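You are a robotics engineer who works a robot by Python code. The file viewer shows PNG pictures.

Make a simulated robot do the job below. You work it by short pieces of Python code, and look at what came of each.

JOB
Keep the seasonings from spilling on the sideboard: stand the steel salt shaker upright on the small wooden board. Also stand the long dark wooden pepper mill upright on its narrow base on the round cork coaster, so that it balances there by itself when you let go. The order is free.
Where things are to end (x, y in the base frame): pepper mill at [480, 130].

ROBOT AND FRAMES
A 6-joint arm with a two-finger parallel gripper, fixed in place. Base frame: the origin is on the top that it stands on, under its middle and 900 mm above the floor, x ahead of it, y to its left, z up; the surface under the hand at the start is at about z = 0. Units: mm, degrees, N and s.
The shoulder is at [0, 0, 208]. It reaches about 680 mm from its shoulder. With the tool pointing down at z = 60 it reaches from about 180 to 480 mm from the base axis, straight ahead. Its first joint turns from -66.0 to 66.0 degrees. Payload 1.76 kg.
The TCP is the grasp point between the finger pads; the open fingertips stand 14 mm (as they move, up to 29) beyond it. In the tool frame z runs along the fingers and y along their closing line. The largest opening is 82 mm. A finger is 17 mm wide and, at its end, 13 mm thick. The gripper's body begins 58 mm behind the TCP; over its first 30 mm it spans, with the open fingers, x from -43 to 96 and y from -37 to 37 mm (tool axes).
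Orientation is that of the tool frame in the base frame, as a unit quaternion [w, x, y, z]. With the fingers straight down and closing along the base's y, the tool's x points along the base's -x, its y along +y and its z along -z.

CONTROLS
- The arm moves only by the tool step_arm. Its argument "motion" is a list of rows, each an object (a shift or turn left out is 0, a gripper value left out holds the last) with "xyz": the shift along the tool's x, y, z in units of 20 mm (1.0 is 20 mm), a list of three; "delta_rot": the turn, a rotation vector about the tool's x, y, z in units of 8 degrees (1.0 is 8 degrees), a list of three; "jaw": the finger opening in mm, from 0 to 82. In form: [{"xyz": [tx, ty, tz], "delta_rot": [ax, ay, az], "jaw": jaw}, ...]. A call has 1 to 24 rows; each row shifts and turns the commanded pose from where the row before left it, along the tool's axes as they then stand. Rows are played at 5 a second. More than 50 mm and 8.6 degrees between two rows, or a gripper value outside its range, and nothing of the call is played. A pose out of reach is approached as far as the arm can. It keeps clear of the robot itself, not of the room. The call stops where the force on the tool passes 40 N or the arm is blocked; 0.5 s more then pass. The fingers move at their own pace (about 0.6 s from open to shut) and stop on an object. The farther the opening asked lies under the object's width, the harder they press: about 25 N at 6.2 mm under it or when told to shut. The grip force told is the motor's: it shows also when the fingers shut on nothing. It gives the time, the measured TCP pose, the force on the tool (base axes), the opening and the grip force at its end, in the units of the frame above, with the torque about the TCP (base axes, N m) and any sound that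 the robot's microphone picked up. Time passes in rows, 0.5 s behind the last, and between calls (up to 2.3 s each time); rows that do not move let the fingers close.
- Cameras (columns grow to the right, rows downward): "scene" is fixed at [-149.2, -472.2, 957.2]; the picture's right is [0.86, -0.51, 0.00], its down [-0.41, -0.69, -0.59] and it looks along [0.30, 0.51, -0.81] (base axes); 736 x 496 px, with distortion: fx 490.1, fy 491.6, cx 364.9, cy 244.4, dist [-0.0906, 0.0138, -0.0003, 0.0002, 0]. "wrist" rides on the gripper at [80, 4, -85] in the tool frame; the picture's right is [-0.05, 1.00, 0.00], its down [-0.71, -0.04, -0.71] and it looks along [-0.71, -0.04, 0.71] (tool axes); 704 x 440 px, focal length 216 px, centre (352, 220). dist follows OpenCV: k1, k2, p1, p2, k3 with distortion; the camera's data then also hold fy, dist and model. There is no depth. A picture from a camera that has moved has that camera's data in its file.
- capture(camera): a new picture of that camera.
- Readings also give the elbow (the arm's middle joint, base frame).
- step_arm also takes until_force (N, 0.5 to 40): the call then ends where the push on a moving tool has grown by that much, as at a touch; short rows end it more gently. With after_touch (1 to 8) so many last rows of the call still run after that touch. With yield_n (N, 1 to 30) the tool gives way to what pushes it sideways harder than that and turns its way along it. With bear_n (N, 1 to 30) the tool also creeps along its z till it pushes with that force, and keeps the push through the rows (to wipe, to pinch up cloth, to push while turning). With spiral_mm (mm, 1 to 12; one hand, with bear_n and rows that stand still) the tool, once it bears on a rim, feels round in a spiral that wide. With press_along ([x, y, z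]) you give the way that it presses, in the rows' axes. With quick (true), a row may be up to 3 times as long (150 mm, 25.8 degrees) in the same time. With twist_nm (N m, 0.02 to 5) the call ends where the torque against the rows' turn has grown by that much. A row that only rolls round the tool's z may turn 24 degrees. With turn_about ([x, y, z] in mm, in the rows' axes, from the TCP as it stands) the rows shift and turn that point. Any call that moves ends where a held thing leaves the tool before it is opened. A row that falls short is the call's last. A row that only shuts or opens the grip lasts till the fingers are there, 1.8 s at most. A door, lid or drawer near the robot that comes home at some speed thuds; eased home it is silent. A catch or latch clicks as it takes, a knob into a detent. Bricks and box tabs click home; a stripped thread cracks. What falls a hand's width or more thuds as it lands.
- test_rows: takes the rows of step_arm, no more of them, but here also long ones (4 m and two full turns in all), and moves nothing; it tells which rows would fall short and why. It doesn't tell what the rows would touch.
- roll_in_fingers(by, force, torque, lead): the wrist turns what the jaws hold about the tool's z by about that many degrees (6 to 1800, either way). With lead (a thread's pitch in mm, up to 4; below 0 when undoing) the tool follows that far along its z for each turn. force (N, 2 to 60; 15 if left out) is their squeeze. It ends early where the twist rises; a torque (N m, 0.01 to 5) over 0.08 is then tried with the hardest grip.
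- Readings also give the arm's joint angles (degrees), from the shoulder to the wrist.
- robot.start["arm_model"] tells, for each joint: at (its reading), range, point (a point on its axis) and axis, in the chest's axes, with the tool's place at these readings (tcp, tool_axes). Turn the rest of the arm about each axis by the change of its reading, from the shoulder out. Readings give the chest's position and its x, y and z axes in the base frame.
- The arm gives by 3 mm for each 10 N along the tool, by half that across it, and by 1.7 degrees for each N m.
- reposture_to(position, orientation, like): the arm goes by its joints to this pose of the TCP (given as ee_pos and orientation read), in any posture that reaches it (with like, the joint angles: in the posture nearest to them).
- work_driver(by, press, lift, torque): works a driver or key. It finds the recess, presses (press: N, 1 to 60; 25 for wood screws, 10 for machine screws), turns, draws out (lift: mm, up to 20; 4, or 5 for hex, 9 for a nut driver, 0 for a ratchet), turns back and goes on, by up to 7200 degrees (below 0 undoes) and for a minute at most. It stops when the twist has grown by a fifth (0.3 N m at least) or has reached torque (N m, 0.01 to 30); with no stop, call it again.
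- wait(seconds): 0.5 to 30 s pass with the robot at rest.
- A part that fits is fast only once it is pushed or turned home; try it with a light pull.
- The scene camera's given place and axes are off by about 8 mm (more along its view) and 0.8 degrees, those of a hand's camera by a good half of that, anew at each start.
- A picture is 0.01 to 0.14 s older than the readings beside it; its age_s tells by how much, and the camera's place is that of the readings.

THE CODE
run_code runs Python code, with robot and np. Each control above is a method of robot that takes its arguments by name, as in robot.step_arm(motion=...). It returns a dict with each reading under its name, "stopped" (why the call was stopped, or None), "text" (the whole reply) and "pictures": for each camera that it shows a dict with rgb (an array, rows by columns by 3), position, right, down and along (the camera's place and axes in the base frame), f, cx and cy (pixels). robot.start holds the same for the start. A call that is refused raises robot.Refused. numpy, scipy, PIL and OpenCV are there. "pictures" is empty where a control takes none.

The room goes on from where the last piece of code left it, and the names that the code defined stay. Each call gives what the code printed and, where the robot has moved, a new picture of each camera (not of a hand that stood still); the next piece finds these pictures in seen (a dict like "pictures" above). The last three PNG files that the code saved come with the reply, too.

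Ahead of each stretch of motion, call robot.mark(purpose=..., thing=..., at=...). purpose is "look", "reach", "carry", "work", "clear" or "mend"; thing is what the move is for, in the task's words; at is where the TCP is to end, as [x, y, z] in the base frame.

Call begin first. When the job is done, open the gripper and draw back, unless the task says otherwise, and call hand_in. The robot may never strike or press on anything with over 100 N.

Request:
begin()

```text
The code runs in /workdir/runs/start0.
time: 0.0
ee_pos: [292.1, 53.8, 299.7]
orientation: [0.0, 0.0, 1.0, 0.001]
wrist_force: [0.3, 0.1, 0.2]
wrist_torque: [-0.03, 0.01, -0.02]
grip_width: 81.4
grasp_force: 0.0
joint angles: [-10.6, 7.1, 0.0, 74.6, 0.4, 98.3, 10.2]
elbow: [52.9, 9.1, 430.3]
chest position: [-1.0, -0.5, 207.9]
chest axes: [[1.0, -0.0002, 0.0], [0.0002, 1.0, 0.0], [0.0, 0.0, 1.0]]
at 0 s; pictures: scene, wrist
```

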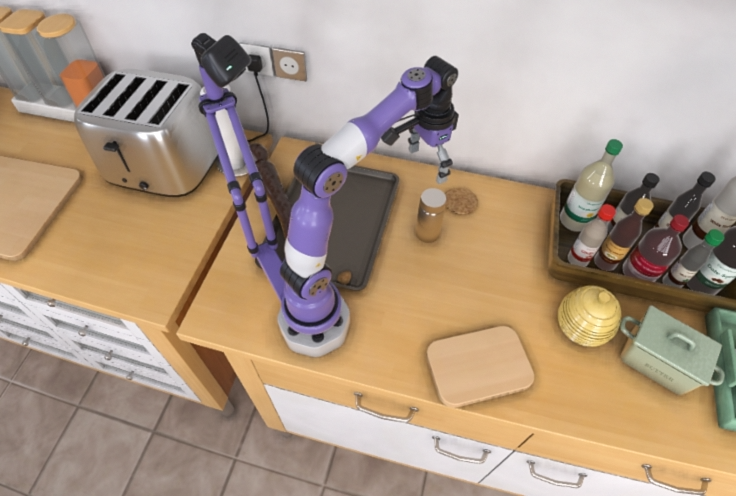

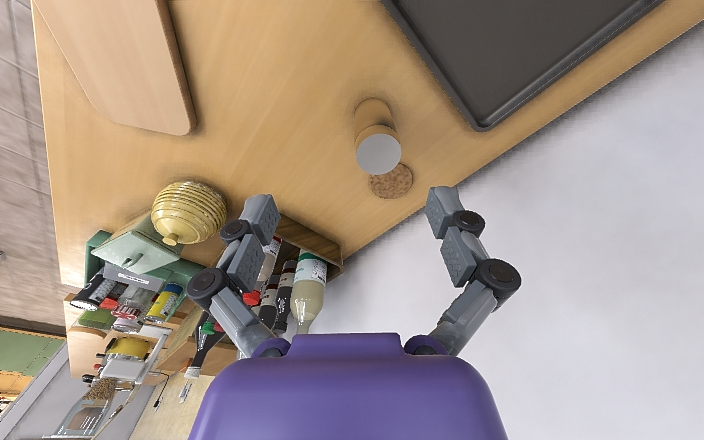

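```python
import numpy as np, cv2
from PIL import Image
s=robot.start
for k,v in s.items():
    if k!='pictures': print(k,v)
for k,p in s['pictures'].items():
    print(k,{a:b for a,b in p.items() if a!='rgb'})
im=s['pictures']['scene']['rgb']
Image.fromarray(im[110:320,190:420]).resize((1150,1050),Image.BICUBIC).save('a.png')
Image.fromarray(im[150:430,390:620]).resize((920,1120),Image.BICUBIC).save('b.png')
Image.fromarray(s['pictures']['wrist']['rgb']).resize((1408,880),Image.BICUBIC).save('c.png')
```

```text
stopped None
text time: 0.0
ee_pos: [292.1, 53.8, 299.7]
orientation: [0.0, 0.0, 1.0, 0.001]
wrist_force: [0.3, 0.1, 0.2]
wrist_torque: [-0.03, 0.01, -0.02]
grip_width: 81.4
grasp_force: 0.0
joint angles: [-10.6, 7.1, 0.0, 74.6, 0.4, 98.3, 10.2]
elbow: [52.9, 9.1, 430.3]
chest position: [-1.0, -0.5, 207.9]
chest axes: [[1.0, -0.0002, 0.0], [0.0002, 1.0, 0.0], [0.0, 0.0, 1.0]]
time 0.0
ee_pos [292.1, 53.8, 299.7]
orientation [0.0, 0.0, 1.0, 0.001]
wrist_force [0.3, 0.1, 0.2]
wrist_torque [-0.03, 0.01, -0.02]
grip_width 81.4
grasp_force 0.0
joint angles [-10.6, 7.1, 0.0, 74.6, 0.4, 98.3, 10.2]
elbow [52.9, 9.1, 430.3]
chest position [-1.0, -0.5, 207.9]
chest axes [[1.0, -0.0002, 0.0], [0.0002, 1.0, 0.0], [0.0, 0.0, 1.0]]
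arm_model {'at': [-10.63, 7.11, 0.0, 74.57, 0.4, 98.27, 10.24], 'range': [[-64.0, 64.0], [-84.0, 118.0], [0.0, 0.0], [2.0, 147.0], [-84.0, 84.0], [-115.0, 115.0], [-172.0, 172.0]], 'point': [[0.0, 0.0, -108.0], [0.0, 0.0, 0.0], [8.4, 1.6, 68.6], [52.2, 9.8, 225.6], [241.2, 45.3, 278.8], [291.4, 54.4, 286.2], [291.5, 54.4, 225.2]], 'axis': [[0.0, 0.0, -1.0], [-0.1845, 0.9828, 0.0], [0.0, 0.0, 0.0], [-0.1845, 0.9828, 0.0], [0.1423, 0.0267, -0.9895], [-0.1777, 0.9841, 0.001], [0.0008, 0.0012, -1.0]], 'slides': [False, False, False, False, False, False, False], 'tcp': [291.6, 54.6, 91.8], 'tool_axes': [[-1.0, 0.0, -0.0008], [0.0, 1.0, 0.0012], [0.0008, 0.0012, -1.0]]}
scene {'position': array([-149.2, -472.2,  957.2]), 'right': array([ 0.8601, -0.5101,  0.    ]), 'down': array([-0.4121, -0.6949, -0.5893]), 'along': array([ 0.3006,  0.5069, -0.8079]), 'f': 490.1, 'cx': 364.9, 'cy': 244.4, 'fy': 491.6, 'dist': array([-0.0906,  0.0138, -0.0003,  0.0002,  0.    ]), 'model': 'radial', 'age_s': 0.034}
wrist {'position': array([211.4,  59.4, 384. ]), 'right': array([0.0548, 0.9985, 0.001 ]), 'down': array([ 0.7059, -0.0394,  0.7072]), 'along': array([ 0.7062, -0.038 , -0.707 ]), 'f': 216.3, 'cx': 352.0, 'cy': 220.0, 'age_s': 0.025}
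at 0 s; pictures: a.png, b.png, c.png
```

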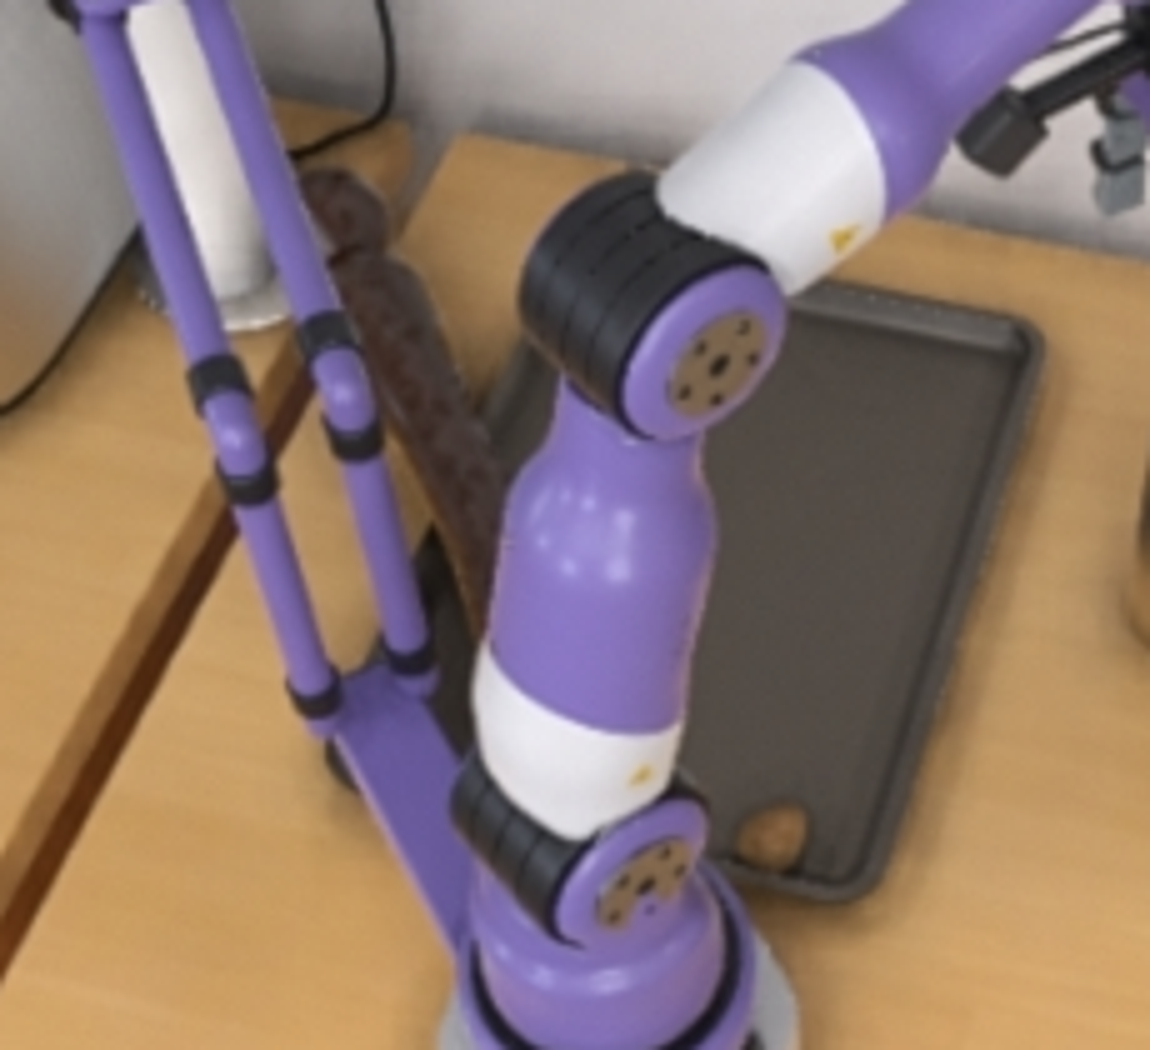

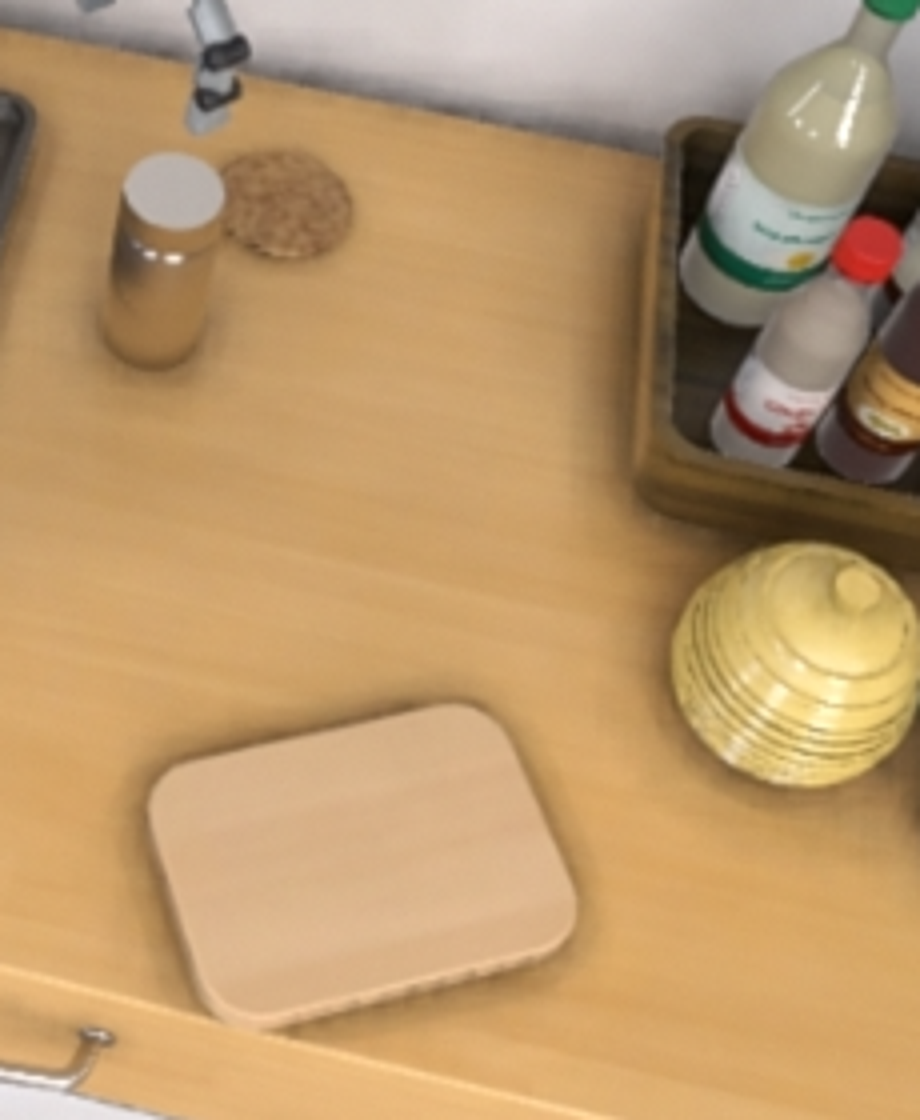

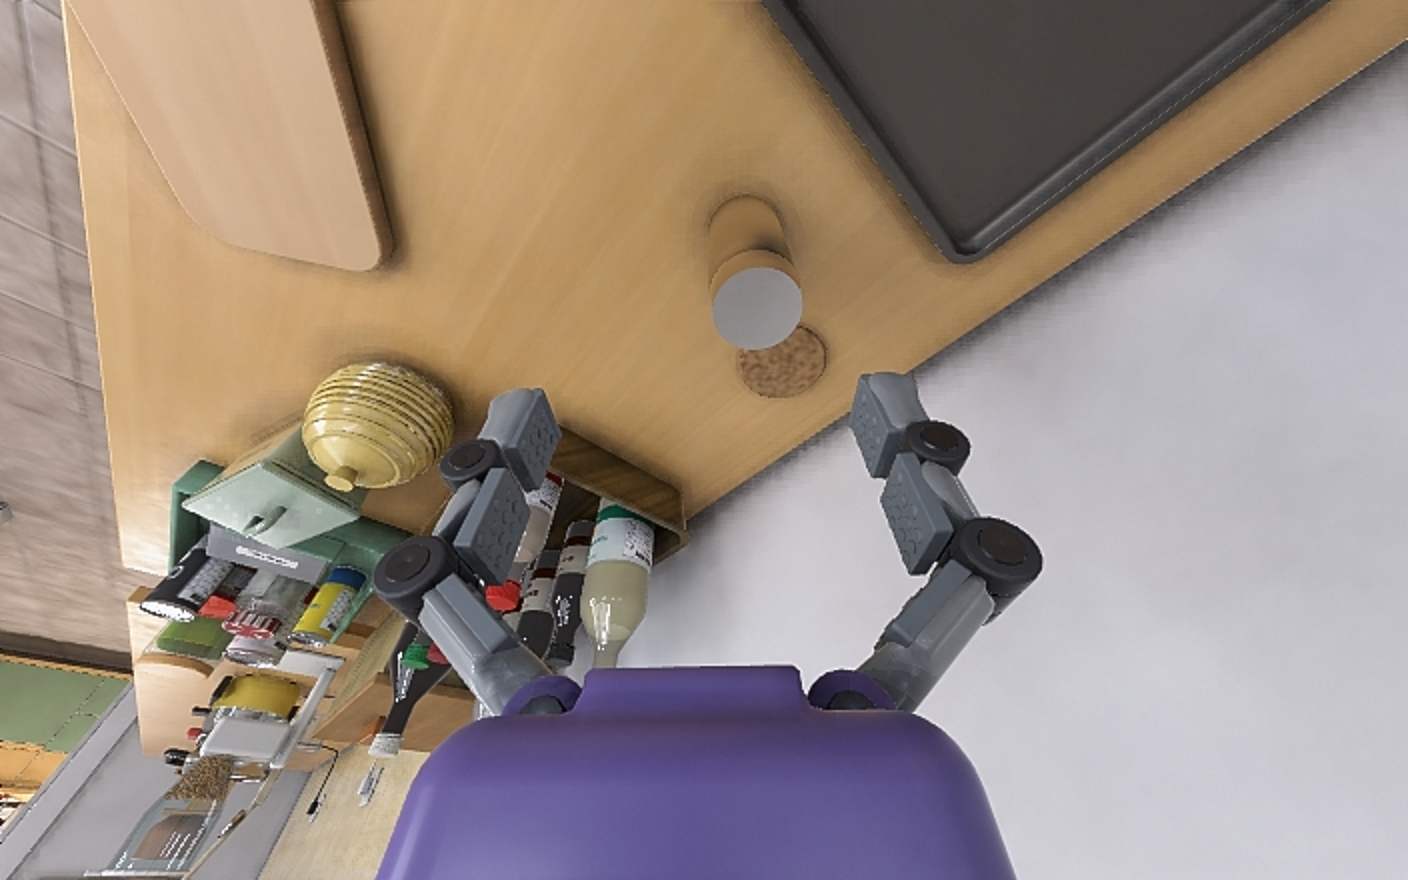

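```python
from scipy.spatial.transform import Rotation as Rot
def ray(p,u,v):
    if 'dist' in p and p['dist'] is not None:
        K=np.array([[p['f'],0,p['cx']],[0,p.get('fy',p['f']),p['cy']],[0,0,1]])
        x,y=cv2.undistortPoints(np.array([[[u,v]]],float),K,np.array(p['dist'],float))[0,0]
    else:
        x=(u-p['cx'])/p['f'];y=(v-p['cy'])/p['f']
    d=x*np.array(p['right'])+y*np.array(p['down'])+np.array(p['along'])
    return np.array(p['position'],float),d/np.linalg.norm(d)
def hit(p,u,v,z=0):
    o,d=ray(p,u,v);return o+d*(z-o[2])/d[2]
def proj(p,P):
    P=np.atleast_2d(P)-np.array(p['position'])
    c=np.stack([P@p['right'],P@p['down'],P@p['along']],1)
    x=c[:,0]/c[:,2];y=c[:,1]/c[:,2]
    if 'dist' in p and p['dist'] is not None:
        k1,k2,p1,p2,k3=p['dist'];r2=x*x+y*y;f=1+k1*r2+k2*r2*r2+k3*r2**3
        x,y=x*f+2*p1*x*y+p2*(r2+2*x*x),y*f+p1*(r2+2*y*y)+2*p2*x*y
    return np.stack([x*p['f']+p['cx'],y*p.get('fy',p['f'])+p['cy']],1)
def tri(obs):
    A=np.zeros((3,3));b=np.zeros(3)
    for p,u,v in obs:
        o,d=ray(p,u,v);M=np.eye(3)-np.outer(d,d);A+=M;b+=M@o
    P=np.linalg.solve(A,b)
    return P,[float(np.linalg.norm(np.cross(P-ray(p,u,v)[0],ray(p,u,v)[1]))) for p,u,v in obs]
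np.set_printoptions(precision=1,suppress=True)
S0=s['pictures']['scene'];W0=s['pictures']['wrist']
print('shaker top',tri([(S0,390+174/4-.5,150+190/4-.5),(W0,757/2-.5,307/2-.5)]))
print('coaster',tri([(S0,390+285/4-.5,150+203/4-.5),(W0,782/2-.5,360/2-.5)]),hit(S0,390+285/4-.5,150+203/4-.5,4),hit(W0,782/2-.5,360/2-.5,4))
for uv in [(140,775),(485,693),(590,940),(228,1040),(360,865)]:
    print('board',hit(S0,390+uv[0]/4,150+uv[1]/4,12))
print('board w',hit(W0,190,135,12))
for n,uv in dict(tray1=(398,174),tray2=(365,290),tray3=(255,265),hole=(344,277),wall1=(390,158),wall2=(555,188),c1=(281,136),c2=(180,336),milltop=(258,150),mill2=(288,225)).items():
    print(n,hit(S0,*uv,0),hit(S0,*uv,20))
print('w tray',hit(W0,481,131,15),'wall',hit(W0,704,20,0),hit(W0,345,259,0))
Image.fromarray(im[130:300,230:370]).resize((1120,1360),Image.LANCZOS).save('a.png')
g=(255*(im[130:300,230:370]/255.)**0.55).astype(np.uint8)
Image.fromarray(g).resize((1120,1360),Image.LANCZOS).save('b.png')
```

```text
shaker top (array([356.2,  85.6, 123.1]), [4.971279686025102, 4.971279686025096])
coaster (array([496.5, 130.3, -15.4]), [5.967923529802817, 5.96792352980288]) [490.6 120.6   4. ] [475.7 126.    4. ]
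board [ 179.8 -163.6   12. ]
board [ 366.9 -220.8   12. ]
board [ 322.7 -355.2   12. ]
board [ 137.3 -300.7   12. ]
board [ 247.9 -262.8   12. ]
board w [ 357.7 -231.3   12. ]
tray1 [403.9 284.9   0. ] [392.3 269.1  20. ]
tray2 [142.1  18.6   0. ] [136.    8.3  20. ]
tray3 [-46.4 209.    0. ] [-48.6 194.7  20. ]
hole [118.1  73.1   0. ] [112.5  61.7  20. ]
wall1 [418.3 347.9   0. ] [406.4 330.8  20. ]
wall2 [740.4  28.8   0. ] [721.8  18.4  20. ]
c1 [195.5 586.9   0. ] [188.3 564.8  20. ]
c2 [-261.   122.1    0. ] [-258.7  109.6   20. ]
milltop [114.7 567.2   0. ] [109.1 545.5  20. ]
mill2 [ 72.4 277.6   0. ] [ 67.7 262.   20. ]
w tray [377.3 271.7  15. ] wall [251.7 518.    0. ] [762.5   8.1   0. ]
at 0 s; pictures: a.png, b.png
```

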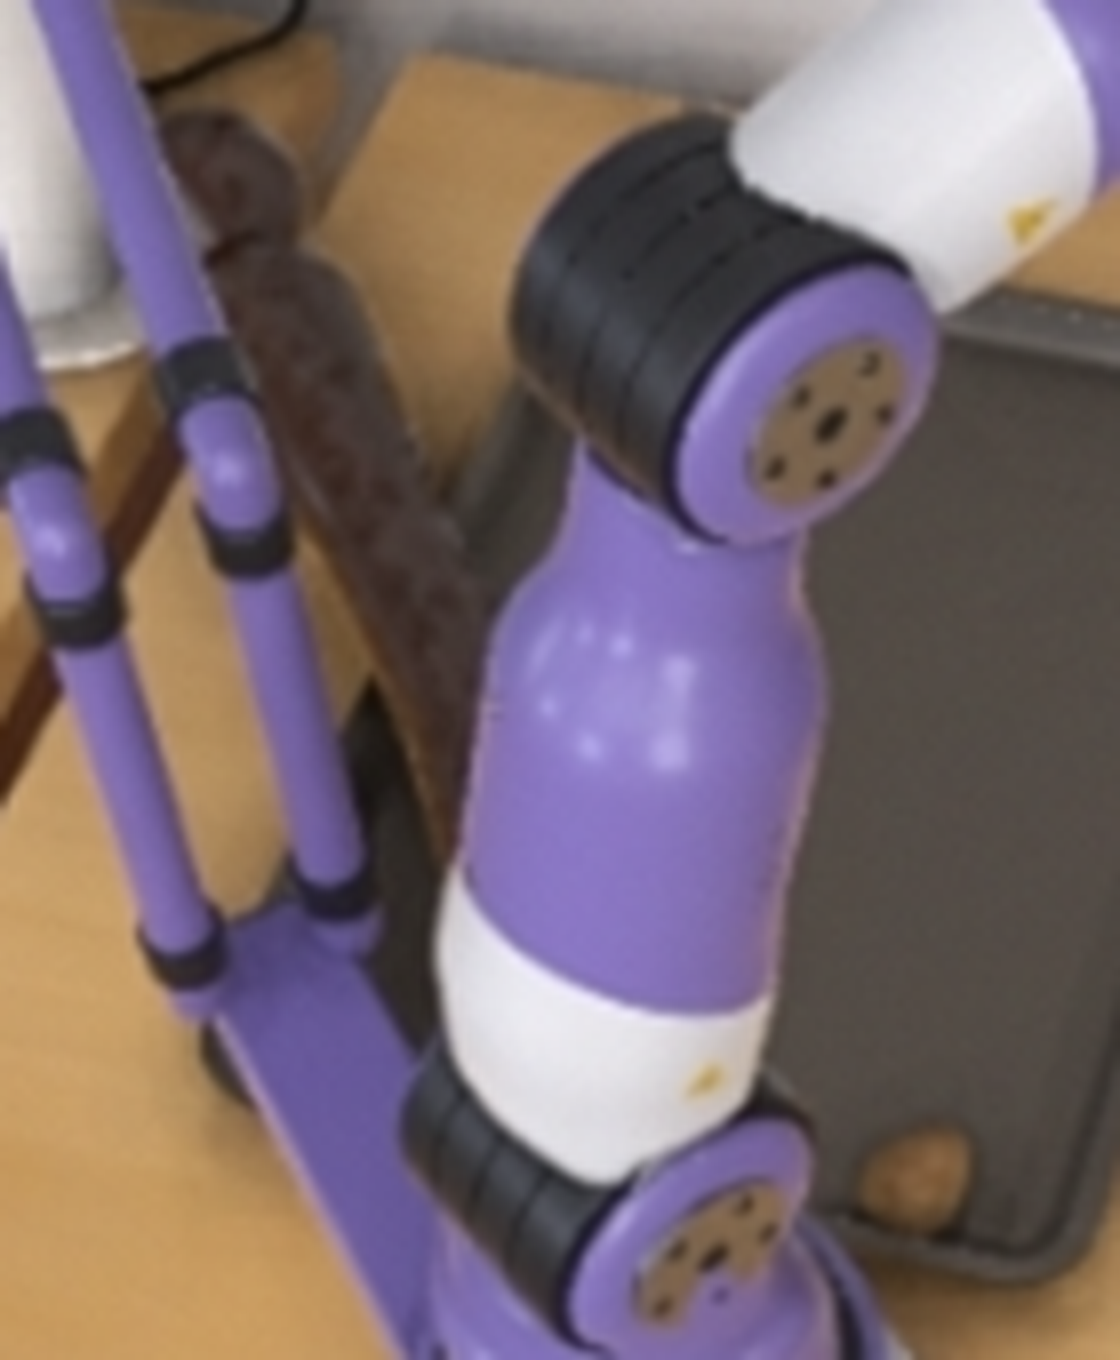

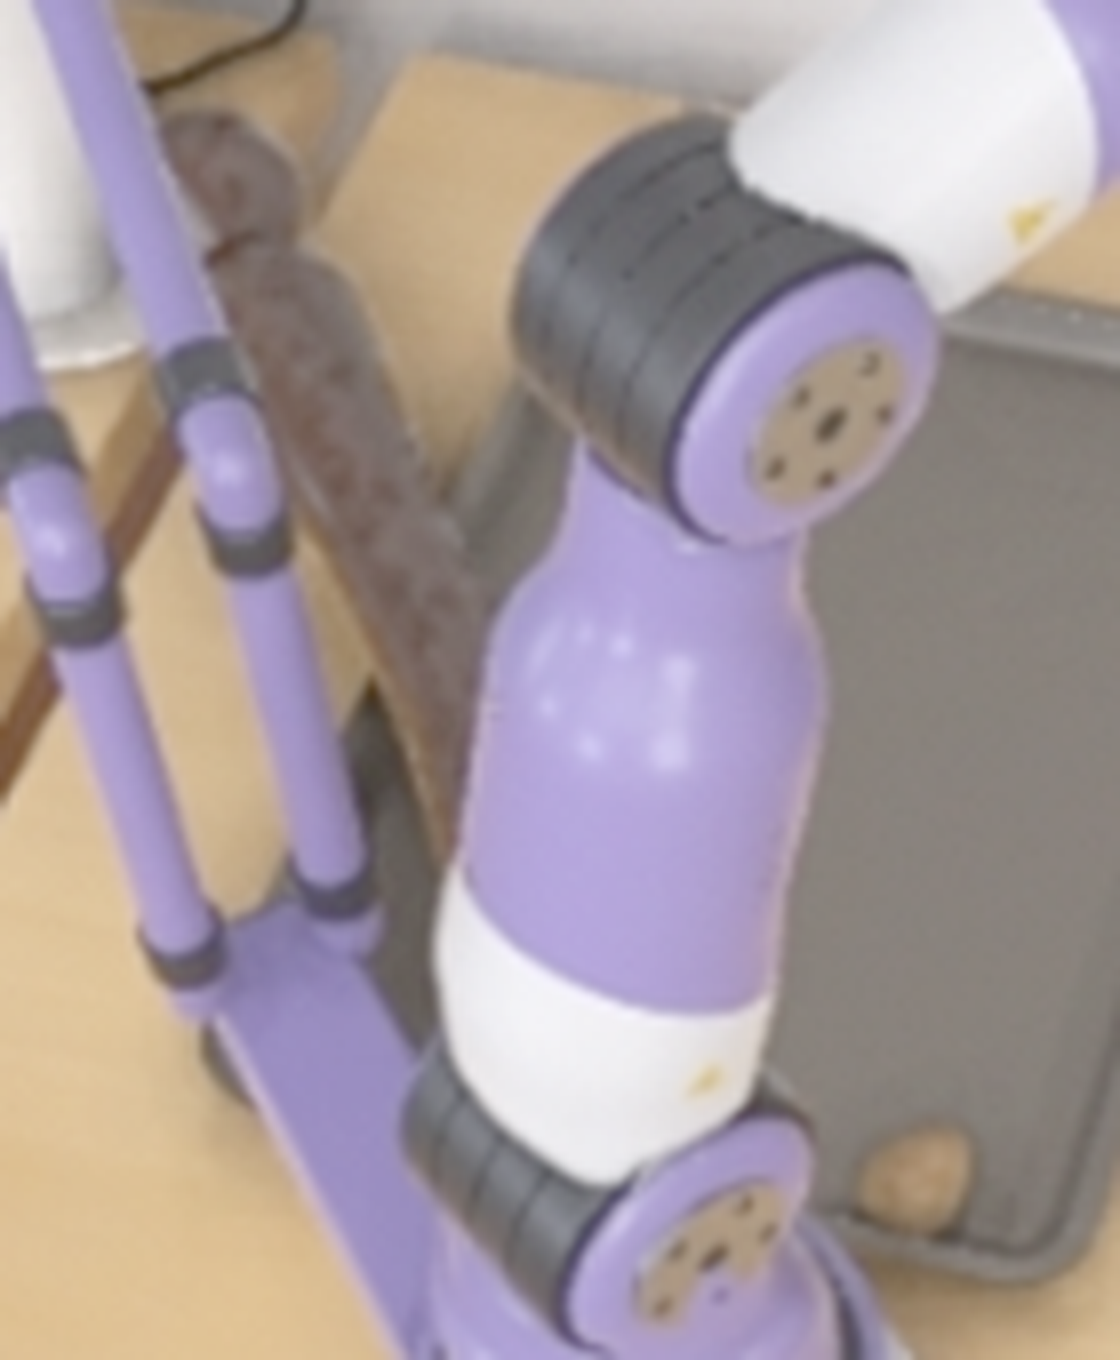

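```python
def crop(p,u0,v0,u1,v1,k,name,pts=None,gam=1,lines=None):
    a=p['rgb'][v0:v1,u0:u1]
    if gam!=1:a=(255*(a/255.)**gam).astype(np.uint8)
    a=np.array(Image.fromarray(a).resize(((u1-u0)*k,(v1-v0)*k),Image.BICUBIC))
    if pts is not None:
        for u,v in pts: cv2.circle(a,(int(round((u-u0+.5)*k)),int(round((v-v0+.5)*k))),1,(0,255,0),-1)
    Image.fromarray(a).save(name)
crop(W0,330,80,430,210,9,'a.png')
crop(S0,400,170,490,255,12,'b.png')
print(proj(S0,np.array([[75,200,0],[75,200,300],[0,0,0],[480,130,4]])))
print(proj(W0,np.array([[480,130,4]])))
```

```text
[[302.7 246.3]
 [287.  154.7]
 [312.9 325.2]
 [455.3 199.4]]
[[392.3 181.1]]
at 0 s; pictures: a.png, b.png
```

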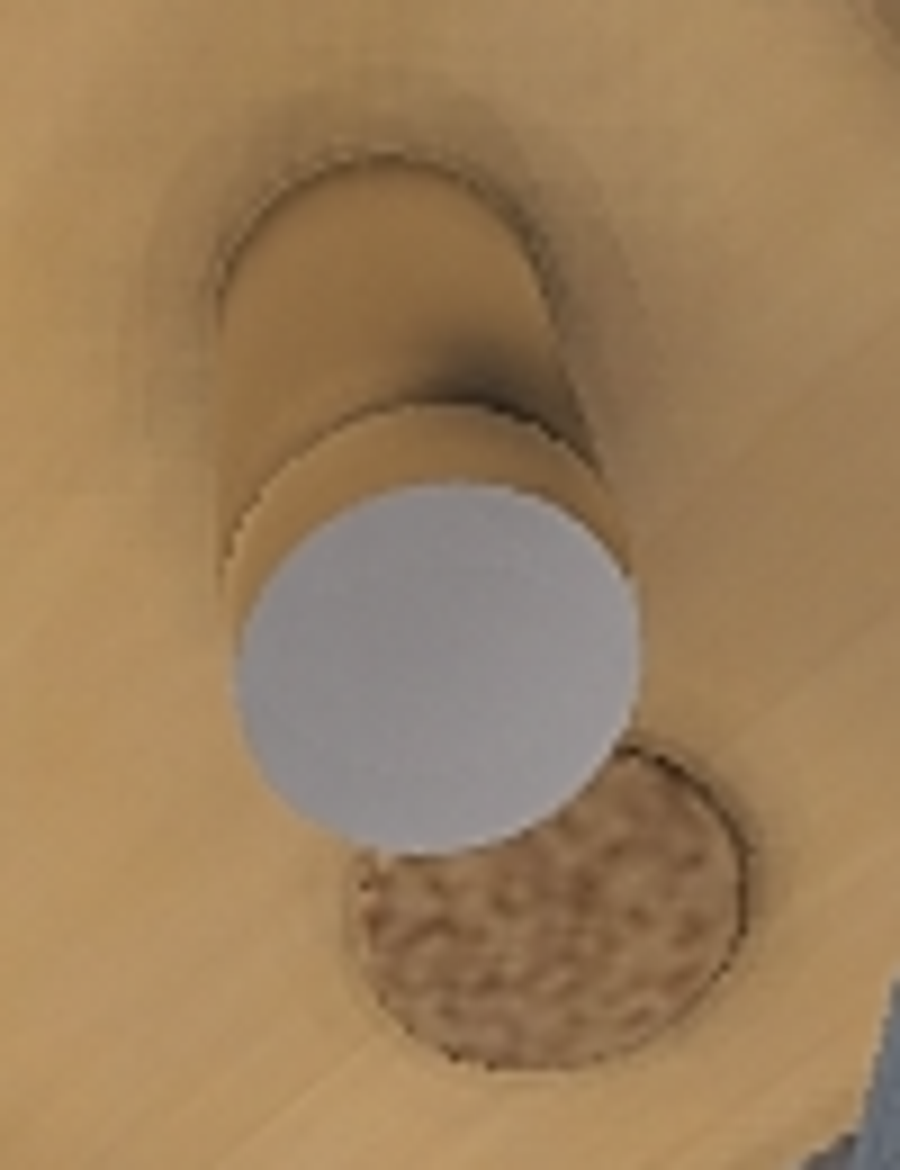

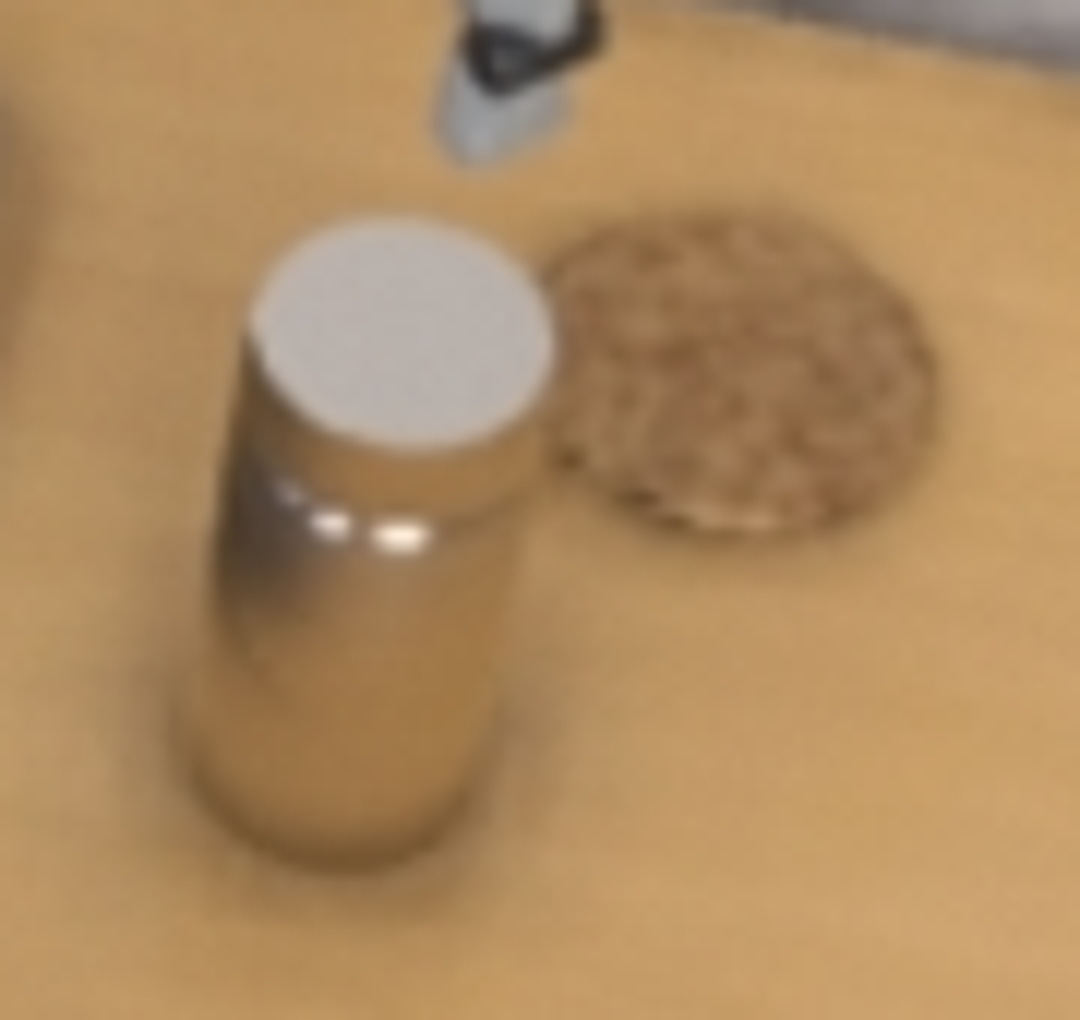

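```python
from scipy.optimize import least_squares
def unz(pts,u0,v0,k): return [(u0+a/k-.5,v0+b/k-.5) for a,b in pts]
def circ(p,pts,z):
    P=np.array([hit(p,u,v,z)[:2] for u,v in pts])
    r=least_squares(lambda x:np.linalg.norm(P-x[:2],axis=1)-x[2],[*P.mean(0),30])
    return r.x,np.abs(r.fun).max()
wt=unz([(450,483),(560,510),(625,575),(641,650),(610,745),(520,830),(420,856),(310,825),(240,730),(240,650),(290,560),(370,500)],330,80,9)
wb=unz([(220,300),(250,228),(310,178),(380,160),(450,175),(510,218),(540,270)],330,80,9)
wc=unz([(625,750),(700,785),(742,870),(725,955),(650,1035),(540,1068),(440,1050),(375,985),(358,910)],330,80,9)
st=unz([(250,325),(290,250),(390,217),(490,245),(553,340),(520,410),(420,447),(310,415)],400,170,12)
sb=unz([(195,760),(240,830),(340,868),(430,840),(470,790)],400,170,12)
sc=unz([(560,265),(630,222),(730,212),(850,255),(925,340),(933,410),(880,495),(750,530),(640,500),(570,450)],400,170,12)
print('wb',circ(W0,wb,0),'sb',circ(S0,sb,0))
for z in (100,110,120,130,140): print(z,circ(W0,wt,z),circ(S0,st,z))
for z in (0,4,8):print('coaster',z,circ(W0,wc,z),circ(S0,sc,z))
```

```text
wb (array([350.5,  85.5,  31.5]), np.float64(0.5017130562009271)) sb (array([358.1,  81.5,  28.7]), np.float64(0.3934789282154405))
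100 (array([366.6,  88.4,  32. ]), np.float64(0.7314356520430216)) (array([376.2, 102. ,  29.5]), np.float64(0.31130180436980126))
110 (array([361.1,  87.4,  30.8]), np.float64(0.7056808761159914)) (array([370. ,  95.3,  29.1]), np.float64(0.30767019236620285))
120 (array([355.7,  86.4,  29.7]), np.float64(0.6799260997870711)) (array([363.9,  88.6,  28.8]), np.float64(0.30403857982153326))
130 (array([350.2,  85.4,  28.6]), np.float64(0.654171322970857)) (array([357.8,  81.9,  28.4]), np.float64(0.3004069679140855))
140 (array([344.7,  84.3,  27.5]), np.float64(0.6284165468320424)) (array([351.6,  75.2,  28.1]), np.float64(0.2967753551590846))
coaster 0 (array([483.5, 127.2,  45.5]), np.float64(0.7834562963964942)) (array([492.8, 124.3,  45. ]), np.float64(0.9412758463814299))
coaster 4 (array([480.7, 126.5,  45. ]), np.float64(0.7752952943197116)) (array([490.1, 121.8,  44.8]), np.float64(0.9373423905630816))
coaster 8 (array([477.9, 125.8,  44.6]), np.float64(0.7671342917128996)) (array([487.5, 119.3,  44.6]), np.float64(0.933408934870549))
at 0 s; pictures: none, as the robot has not moved
```

```python
from scipy.spatial.transform import Slerp
from scipy.interpolate import PchipInterpolator
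def qR(q): return Rot.from_quat([q[1],q[2],q[3],q[0]])
def Rq(R): q=R.as_quat(); return [q[3],q[0],q[1],q[2]]
RD=Rot.from_matrix(np.array([[-1,0,0],[0,1,0],[0,0,-1.]]).T)
def down(yaw,pitch=0):  # pitch>0: fingers lean outward
    return Rot.from_euler('z',yaw,degrees=True)*Rot.from_euler('y',-pitch,degrees=True)*RD
cur={'p':np.array(s['ee_pos']),'R':qR(s['orientation'])}
last=s
def rows_from(poses,p0=None,R0=None,jaws=None):
    p=cur['p'] if p0 is None else p0;R=cur['R'] if R0 is None else R0;out=[]
    for i,(P,Q) in enumerate(poses):
        r={'xyz':[float(x) for x in R.inv().apply(np.array(P,float)-p)/20],'delta_rot':[float(x) for x in np.degrees((R.inv()*Q).as_rotvec())/8]}
        if jaws is not None and jaws[i] is not None:r['jaw']=float(jaws[i])
        out.append(r);p=np.array(P,float);R=Q
    return out
def path(wps,v=35,w=7,n=None,p0=None,R0=None,smooth=25):
    P=[cur['p'] if p0 is None else np.array(p0,float)]+[np.array(a,float) for a,b in wps]
    Rs=[cur['R'] if R0 is None else R0]+[b for a,b in wps]
    d=[max(np.linalg.norm(P[i+1]-P[i])/v,np.degrees((Rs[i].inv()*Rs[i+1]).magnitude())/w,1e-3) for i in range(len(P)-1)]
    T=np.r_[0,np.cumsum(d)]
    sp=PchipInterpolator(T,np.array(P)) if len(P)>2 else (lambda t:P[0]+np.outer(np.atleast_1d(t)/T[-1],P[1]-P[0]))
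    sl=Slerp(T,Rot.concatenate(Rs))
    if n is None:n=int(np.ceil(T[-1]))+2
    vel=np.ones(n)
    if n>=5: vel[[0,-1]]=.3;vel[[1,-2]]=.72
    elif n>=3: vel[[0,-1]]=.5
    t=np.minimum(np.cumsum(vel)/vel.sum()*T[-1],T[-1])
    return [(a,b) for a,b in zip(sp(t),sl(t))]
def show(r):
    print({k:r.get(k) for k in ('time','ee_pos','orientation','wrist_force','wrist_torque','grip_width','grasp_force','joint angles','stopped')})
    for l in r['text'].split('\n'):
        if any(w in l.lower() for w in ('sound','short','stop','heard','touch')):print('  >',l)
def run(poses,jaws=None,**kw):
    global last
    rows=rows_from(poses,jaws=jaws)
    r=robot.step_arm(motion=rows,**kw);last=r;show(r)
    pe=np.array(r['ee_pos']);Re=qR(r['orientation'])
    if r['stopped'] is None and np.linalg.norm(pe-poses[-1][0])<5:
        cur['p']=np.array(poses[-1][0],float);cur['R']=poses[-1][1]
    else: cur['p']=pe;cur['R']=Re
    return r
ps=path([([348,86,200],down(0)),([350,87,170],down(0))],v=35)
print(np.array([a for a,b in ps]))
print(robot.test_rows(motion=rows_from(ps))['text'])
robot.mark(purpose='reach',thing='steel salt shaker',at=[350,87,95])
r=run(ps)
```

```text
[[298.9  57.8 293.3]
 [313.8  66.4 277. ]
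 [330.5  76.1 252.8]
 [342.   82.7 227. ]
 [348.   86.  200. ]
 [349.8  86.9 179.1]
 [350.   87.  170. ]]
every row is in reach
{'time': 1.9, 'ee_pos': [349.5, 86.5, 170.8], 'orientation': [0.0, 0.0, 1.0, 0.001], 'wrist_force': [0.0, 0.8, 0.3], 'wrist_torque': [-0.04, 0.01, 0.01], 'grip_width': 81.4, 'grasp_force': 0.0, 'joint angles': [-13.9, 23.2, 0.0, 82.8, -0.2, 73.9, 14.1], 'stopped': None}
at 2 s; pictures: scene, wrist
```

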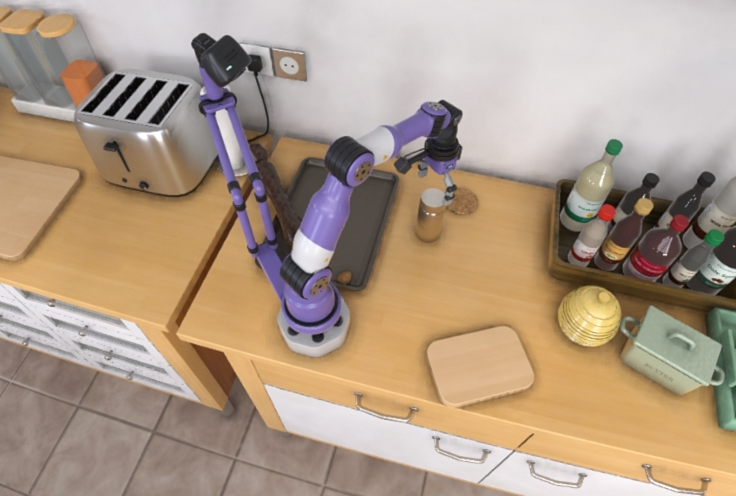

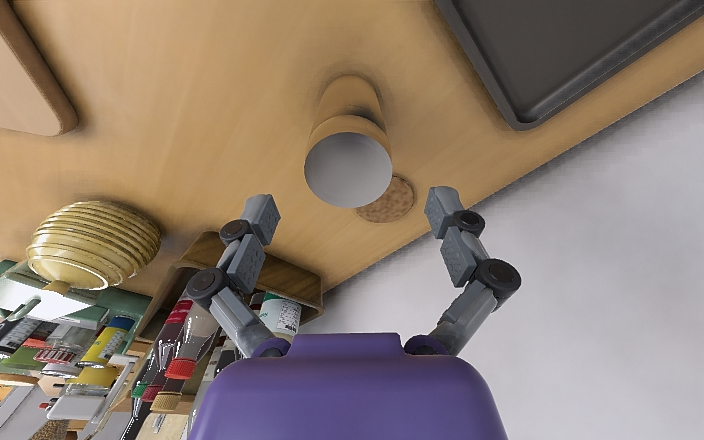

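```python
W1=seen['wrist'];S1=seen['scene']
def ring(c,r,z,n=60): a=np.linspace(0,2*np.pi,n,endpoint=False);return np.c_[c[0]+r*np.cos(a),c[1]+r*np.sin(a),np.full(n,z)]
pts=np.r_[proj(W1,ring((350.3,85.5),28.6,130)),proj(W1,ring((350.3,85.5),30,0)),proj(W1,ring((480.7,126.5),45,4)),proj(W1,[cur['p']])]
crop(W1,230,50,470,260,5,'a.png',pts)
crop(S1,230,130,370,300,8,'b.png',gam=.6)
print(W1['position'])
```

```text
[269.2  91.4 254.3]
at 2 s; pictures: a.png, b.png
```

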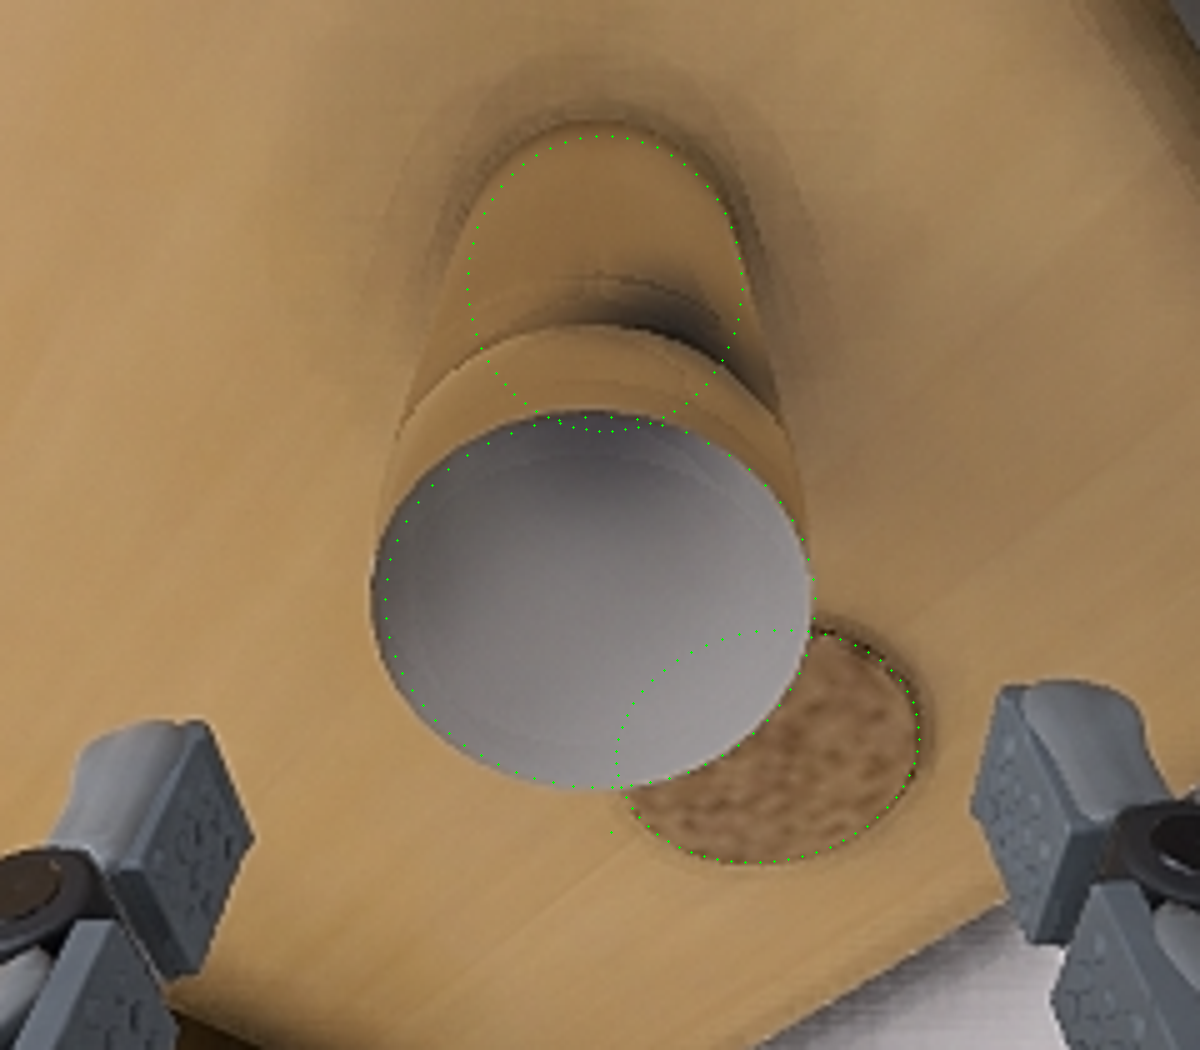

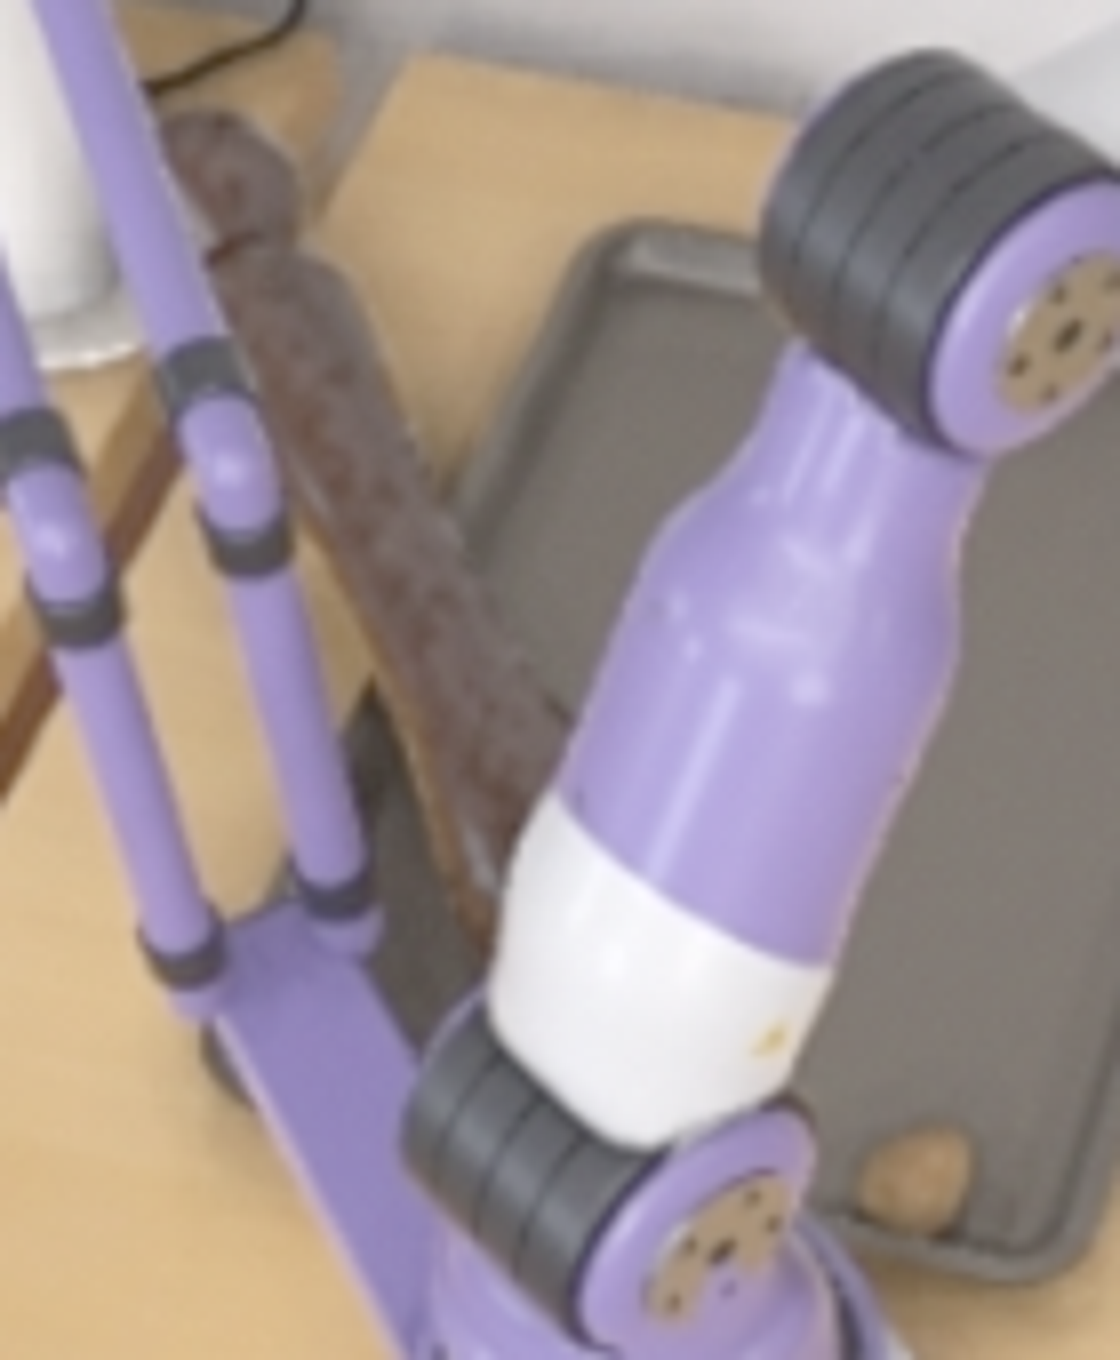

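```python
ps=path([([349.5,85.3,95],down(0))],v=25)
js=[None]*len(ps)
ps+= [ps[-1]];js+=[48]
robot.mark(purpose='reach',thing='steel salt shaker',at=[349.5,85.3,95])
r=run(ps,js)
```

```text
{'time': 4.2, 'ee_pos': [349.3, 85.0, 96.0], 'orientation': [0.0, 0.0, 1.0, 0.0], 'wrist_force': [-1.2, -0.7, 4.3], 'wrist_torque': [-0.03, 0.0, 0.01], 'grip_width': 57.3, 'grasp_force': 22.9, 'joint angles': [-13.8, 28.7, 0.0, 92.2, 0.0, 59.1, 13.8], 'stopped': None}
at 4 s; pictures: scene, wrist
```

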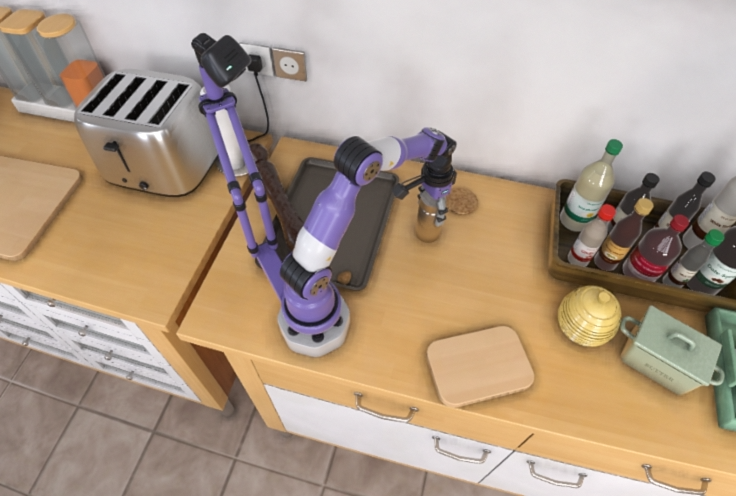

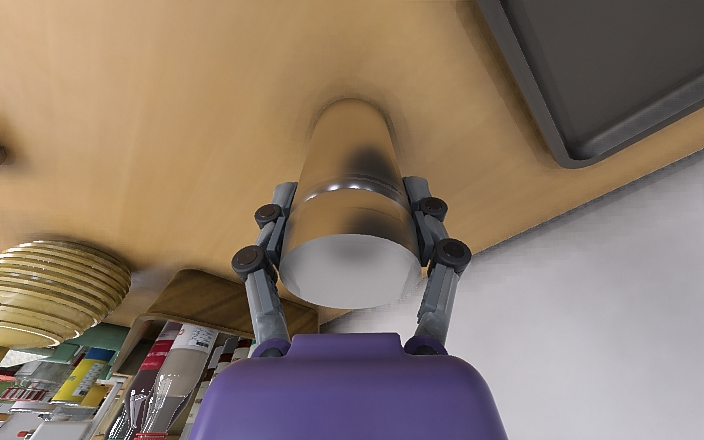

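```python
ps=path([([349,82,135],down(0)),([345,20,165],down(-8)),([325,-120,170],down(-27)),([255,-240,160],down(-43)),([241,-259,130],down(-45))],v=36)
print(len(ps),robot.test_rows(motion=rows_from(ps))['text'])
robot.mark(purpose='carry',thing='steel salt shaker',at=[241,-259,110])
r=run(ps)
```

```text
14 every row is in reach
{'time': 5.8, 'ee_pos': [343.3, 2.9, 167.6], 'orientation': [0.0, 0.092, 0.996, 0.002], 'wrist_force': [-0.5, -0.1, -0.1], 'wrist_torque': [0.02, 0.0, 0.0], 'grip_width': 47.7, 'grasp_force': 0.1, 'joint angles': [-0.2, 19.1, 0.0, 89.3, -1.0, 71.5, 11.6], 'stopped': 'stopped in row 6: the held thing left the tool; the commanded pose is now the measured one'}
  > stopped in row 6: the held thing left the tool; the commanded pose is now the measured one
at 6 s; pictures: scene, wrist
```

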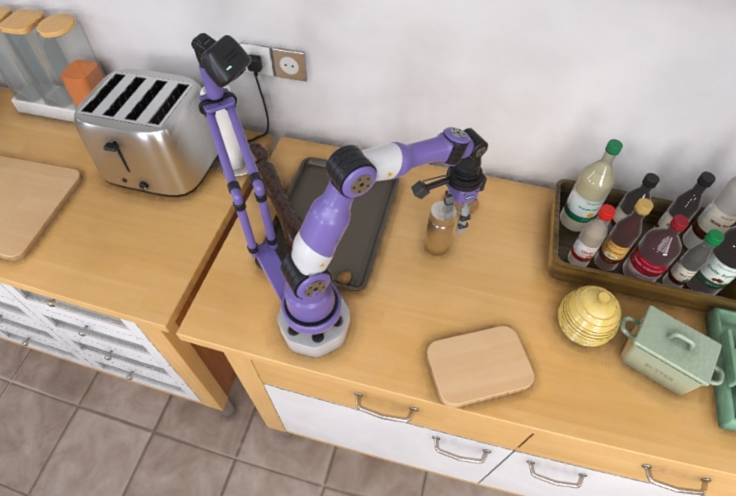

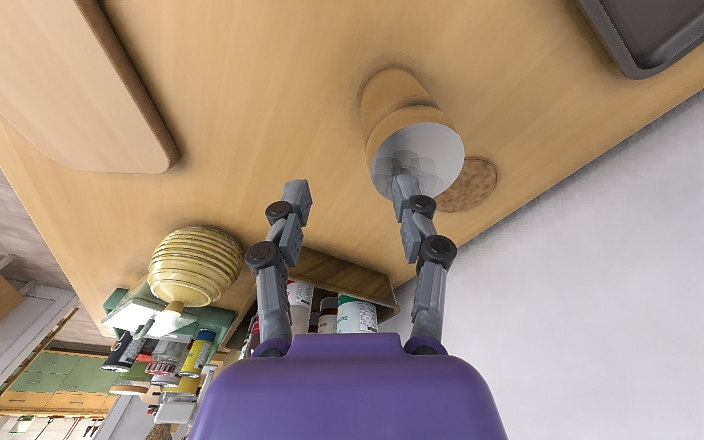

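```python
print(last['text'])
W2=robot.capture(camera='wrist')['pictures']['wrist'];S2=robot.capture(camera='scene')['pictures']['scene']
print(np.abs(W2['rgb'].astype(int)-seen['wrist']['rgb']).mean())
crop(W2,330,50,510,230,6,'a.png')
crop(S2,400,170,500,270,10,'b.png')
```

```text
time: 5.8
ee_pos: [343.3, 2.9, 167.6]
orientation: [0.0, 0.092, 0.996, 0.002]
wrist_force: [-0.5, -0.1, -0.1]
wrist_torque: [0.02, 0.0, 0.0]
grip_width: 47.7
grasp_force: 0.1
joint angles: [-0.2, 19.1, 0.0, 89.3, -1.0, 71.5, 11.6]
elbow: [98.0, -0.5, 417.0]
joints allow a turn about the tool's z of: [160.0, -180.0]
chest position: [-1.0, -0.5, 207.9]
chest axes: [[1.0, 0.0, 0.0], [0.0, 1.0, 0.0], [0.0, 0.0, 1.0]]
stopped in row 6: the held thing left the tool; the commanded pose is now the measured one
22.897250559573003
at 6 s; pictures: a.png, b.png
```

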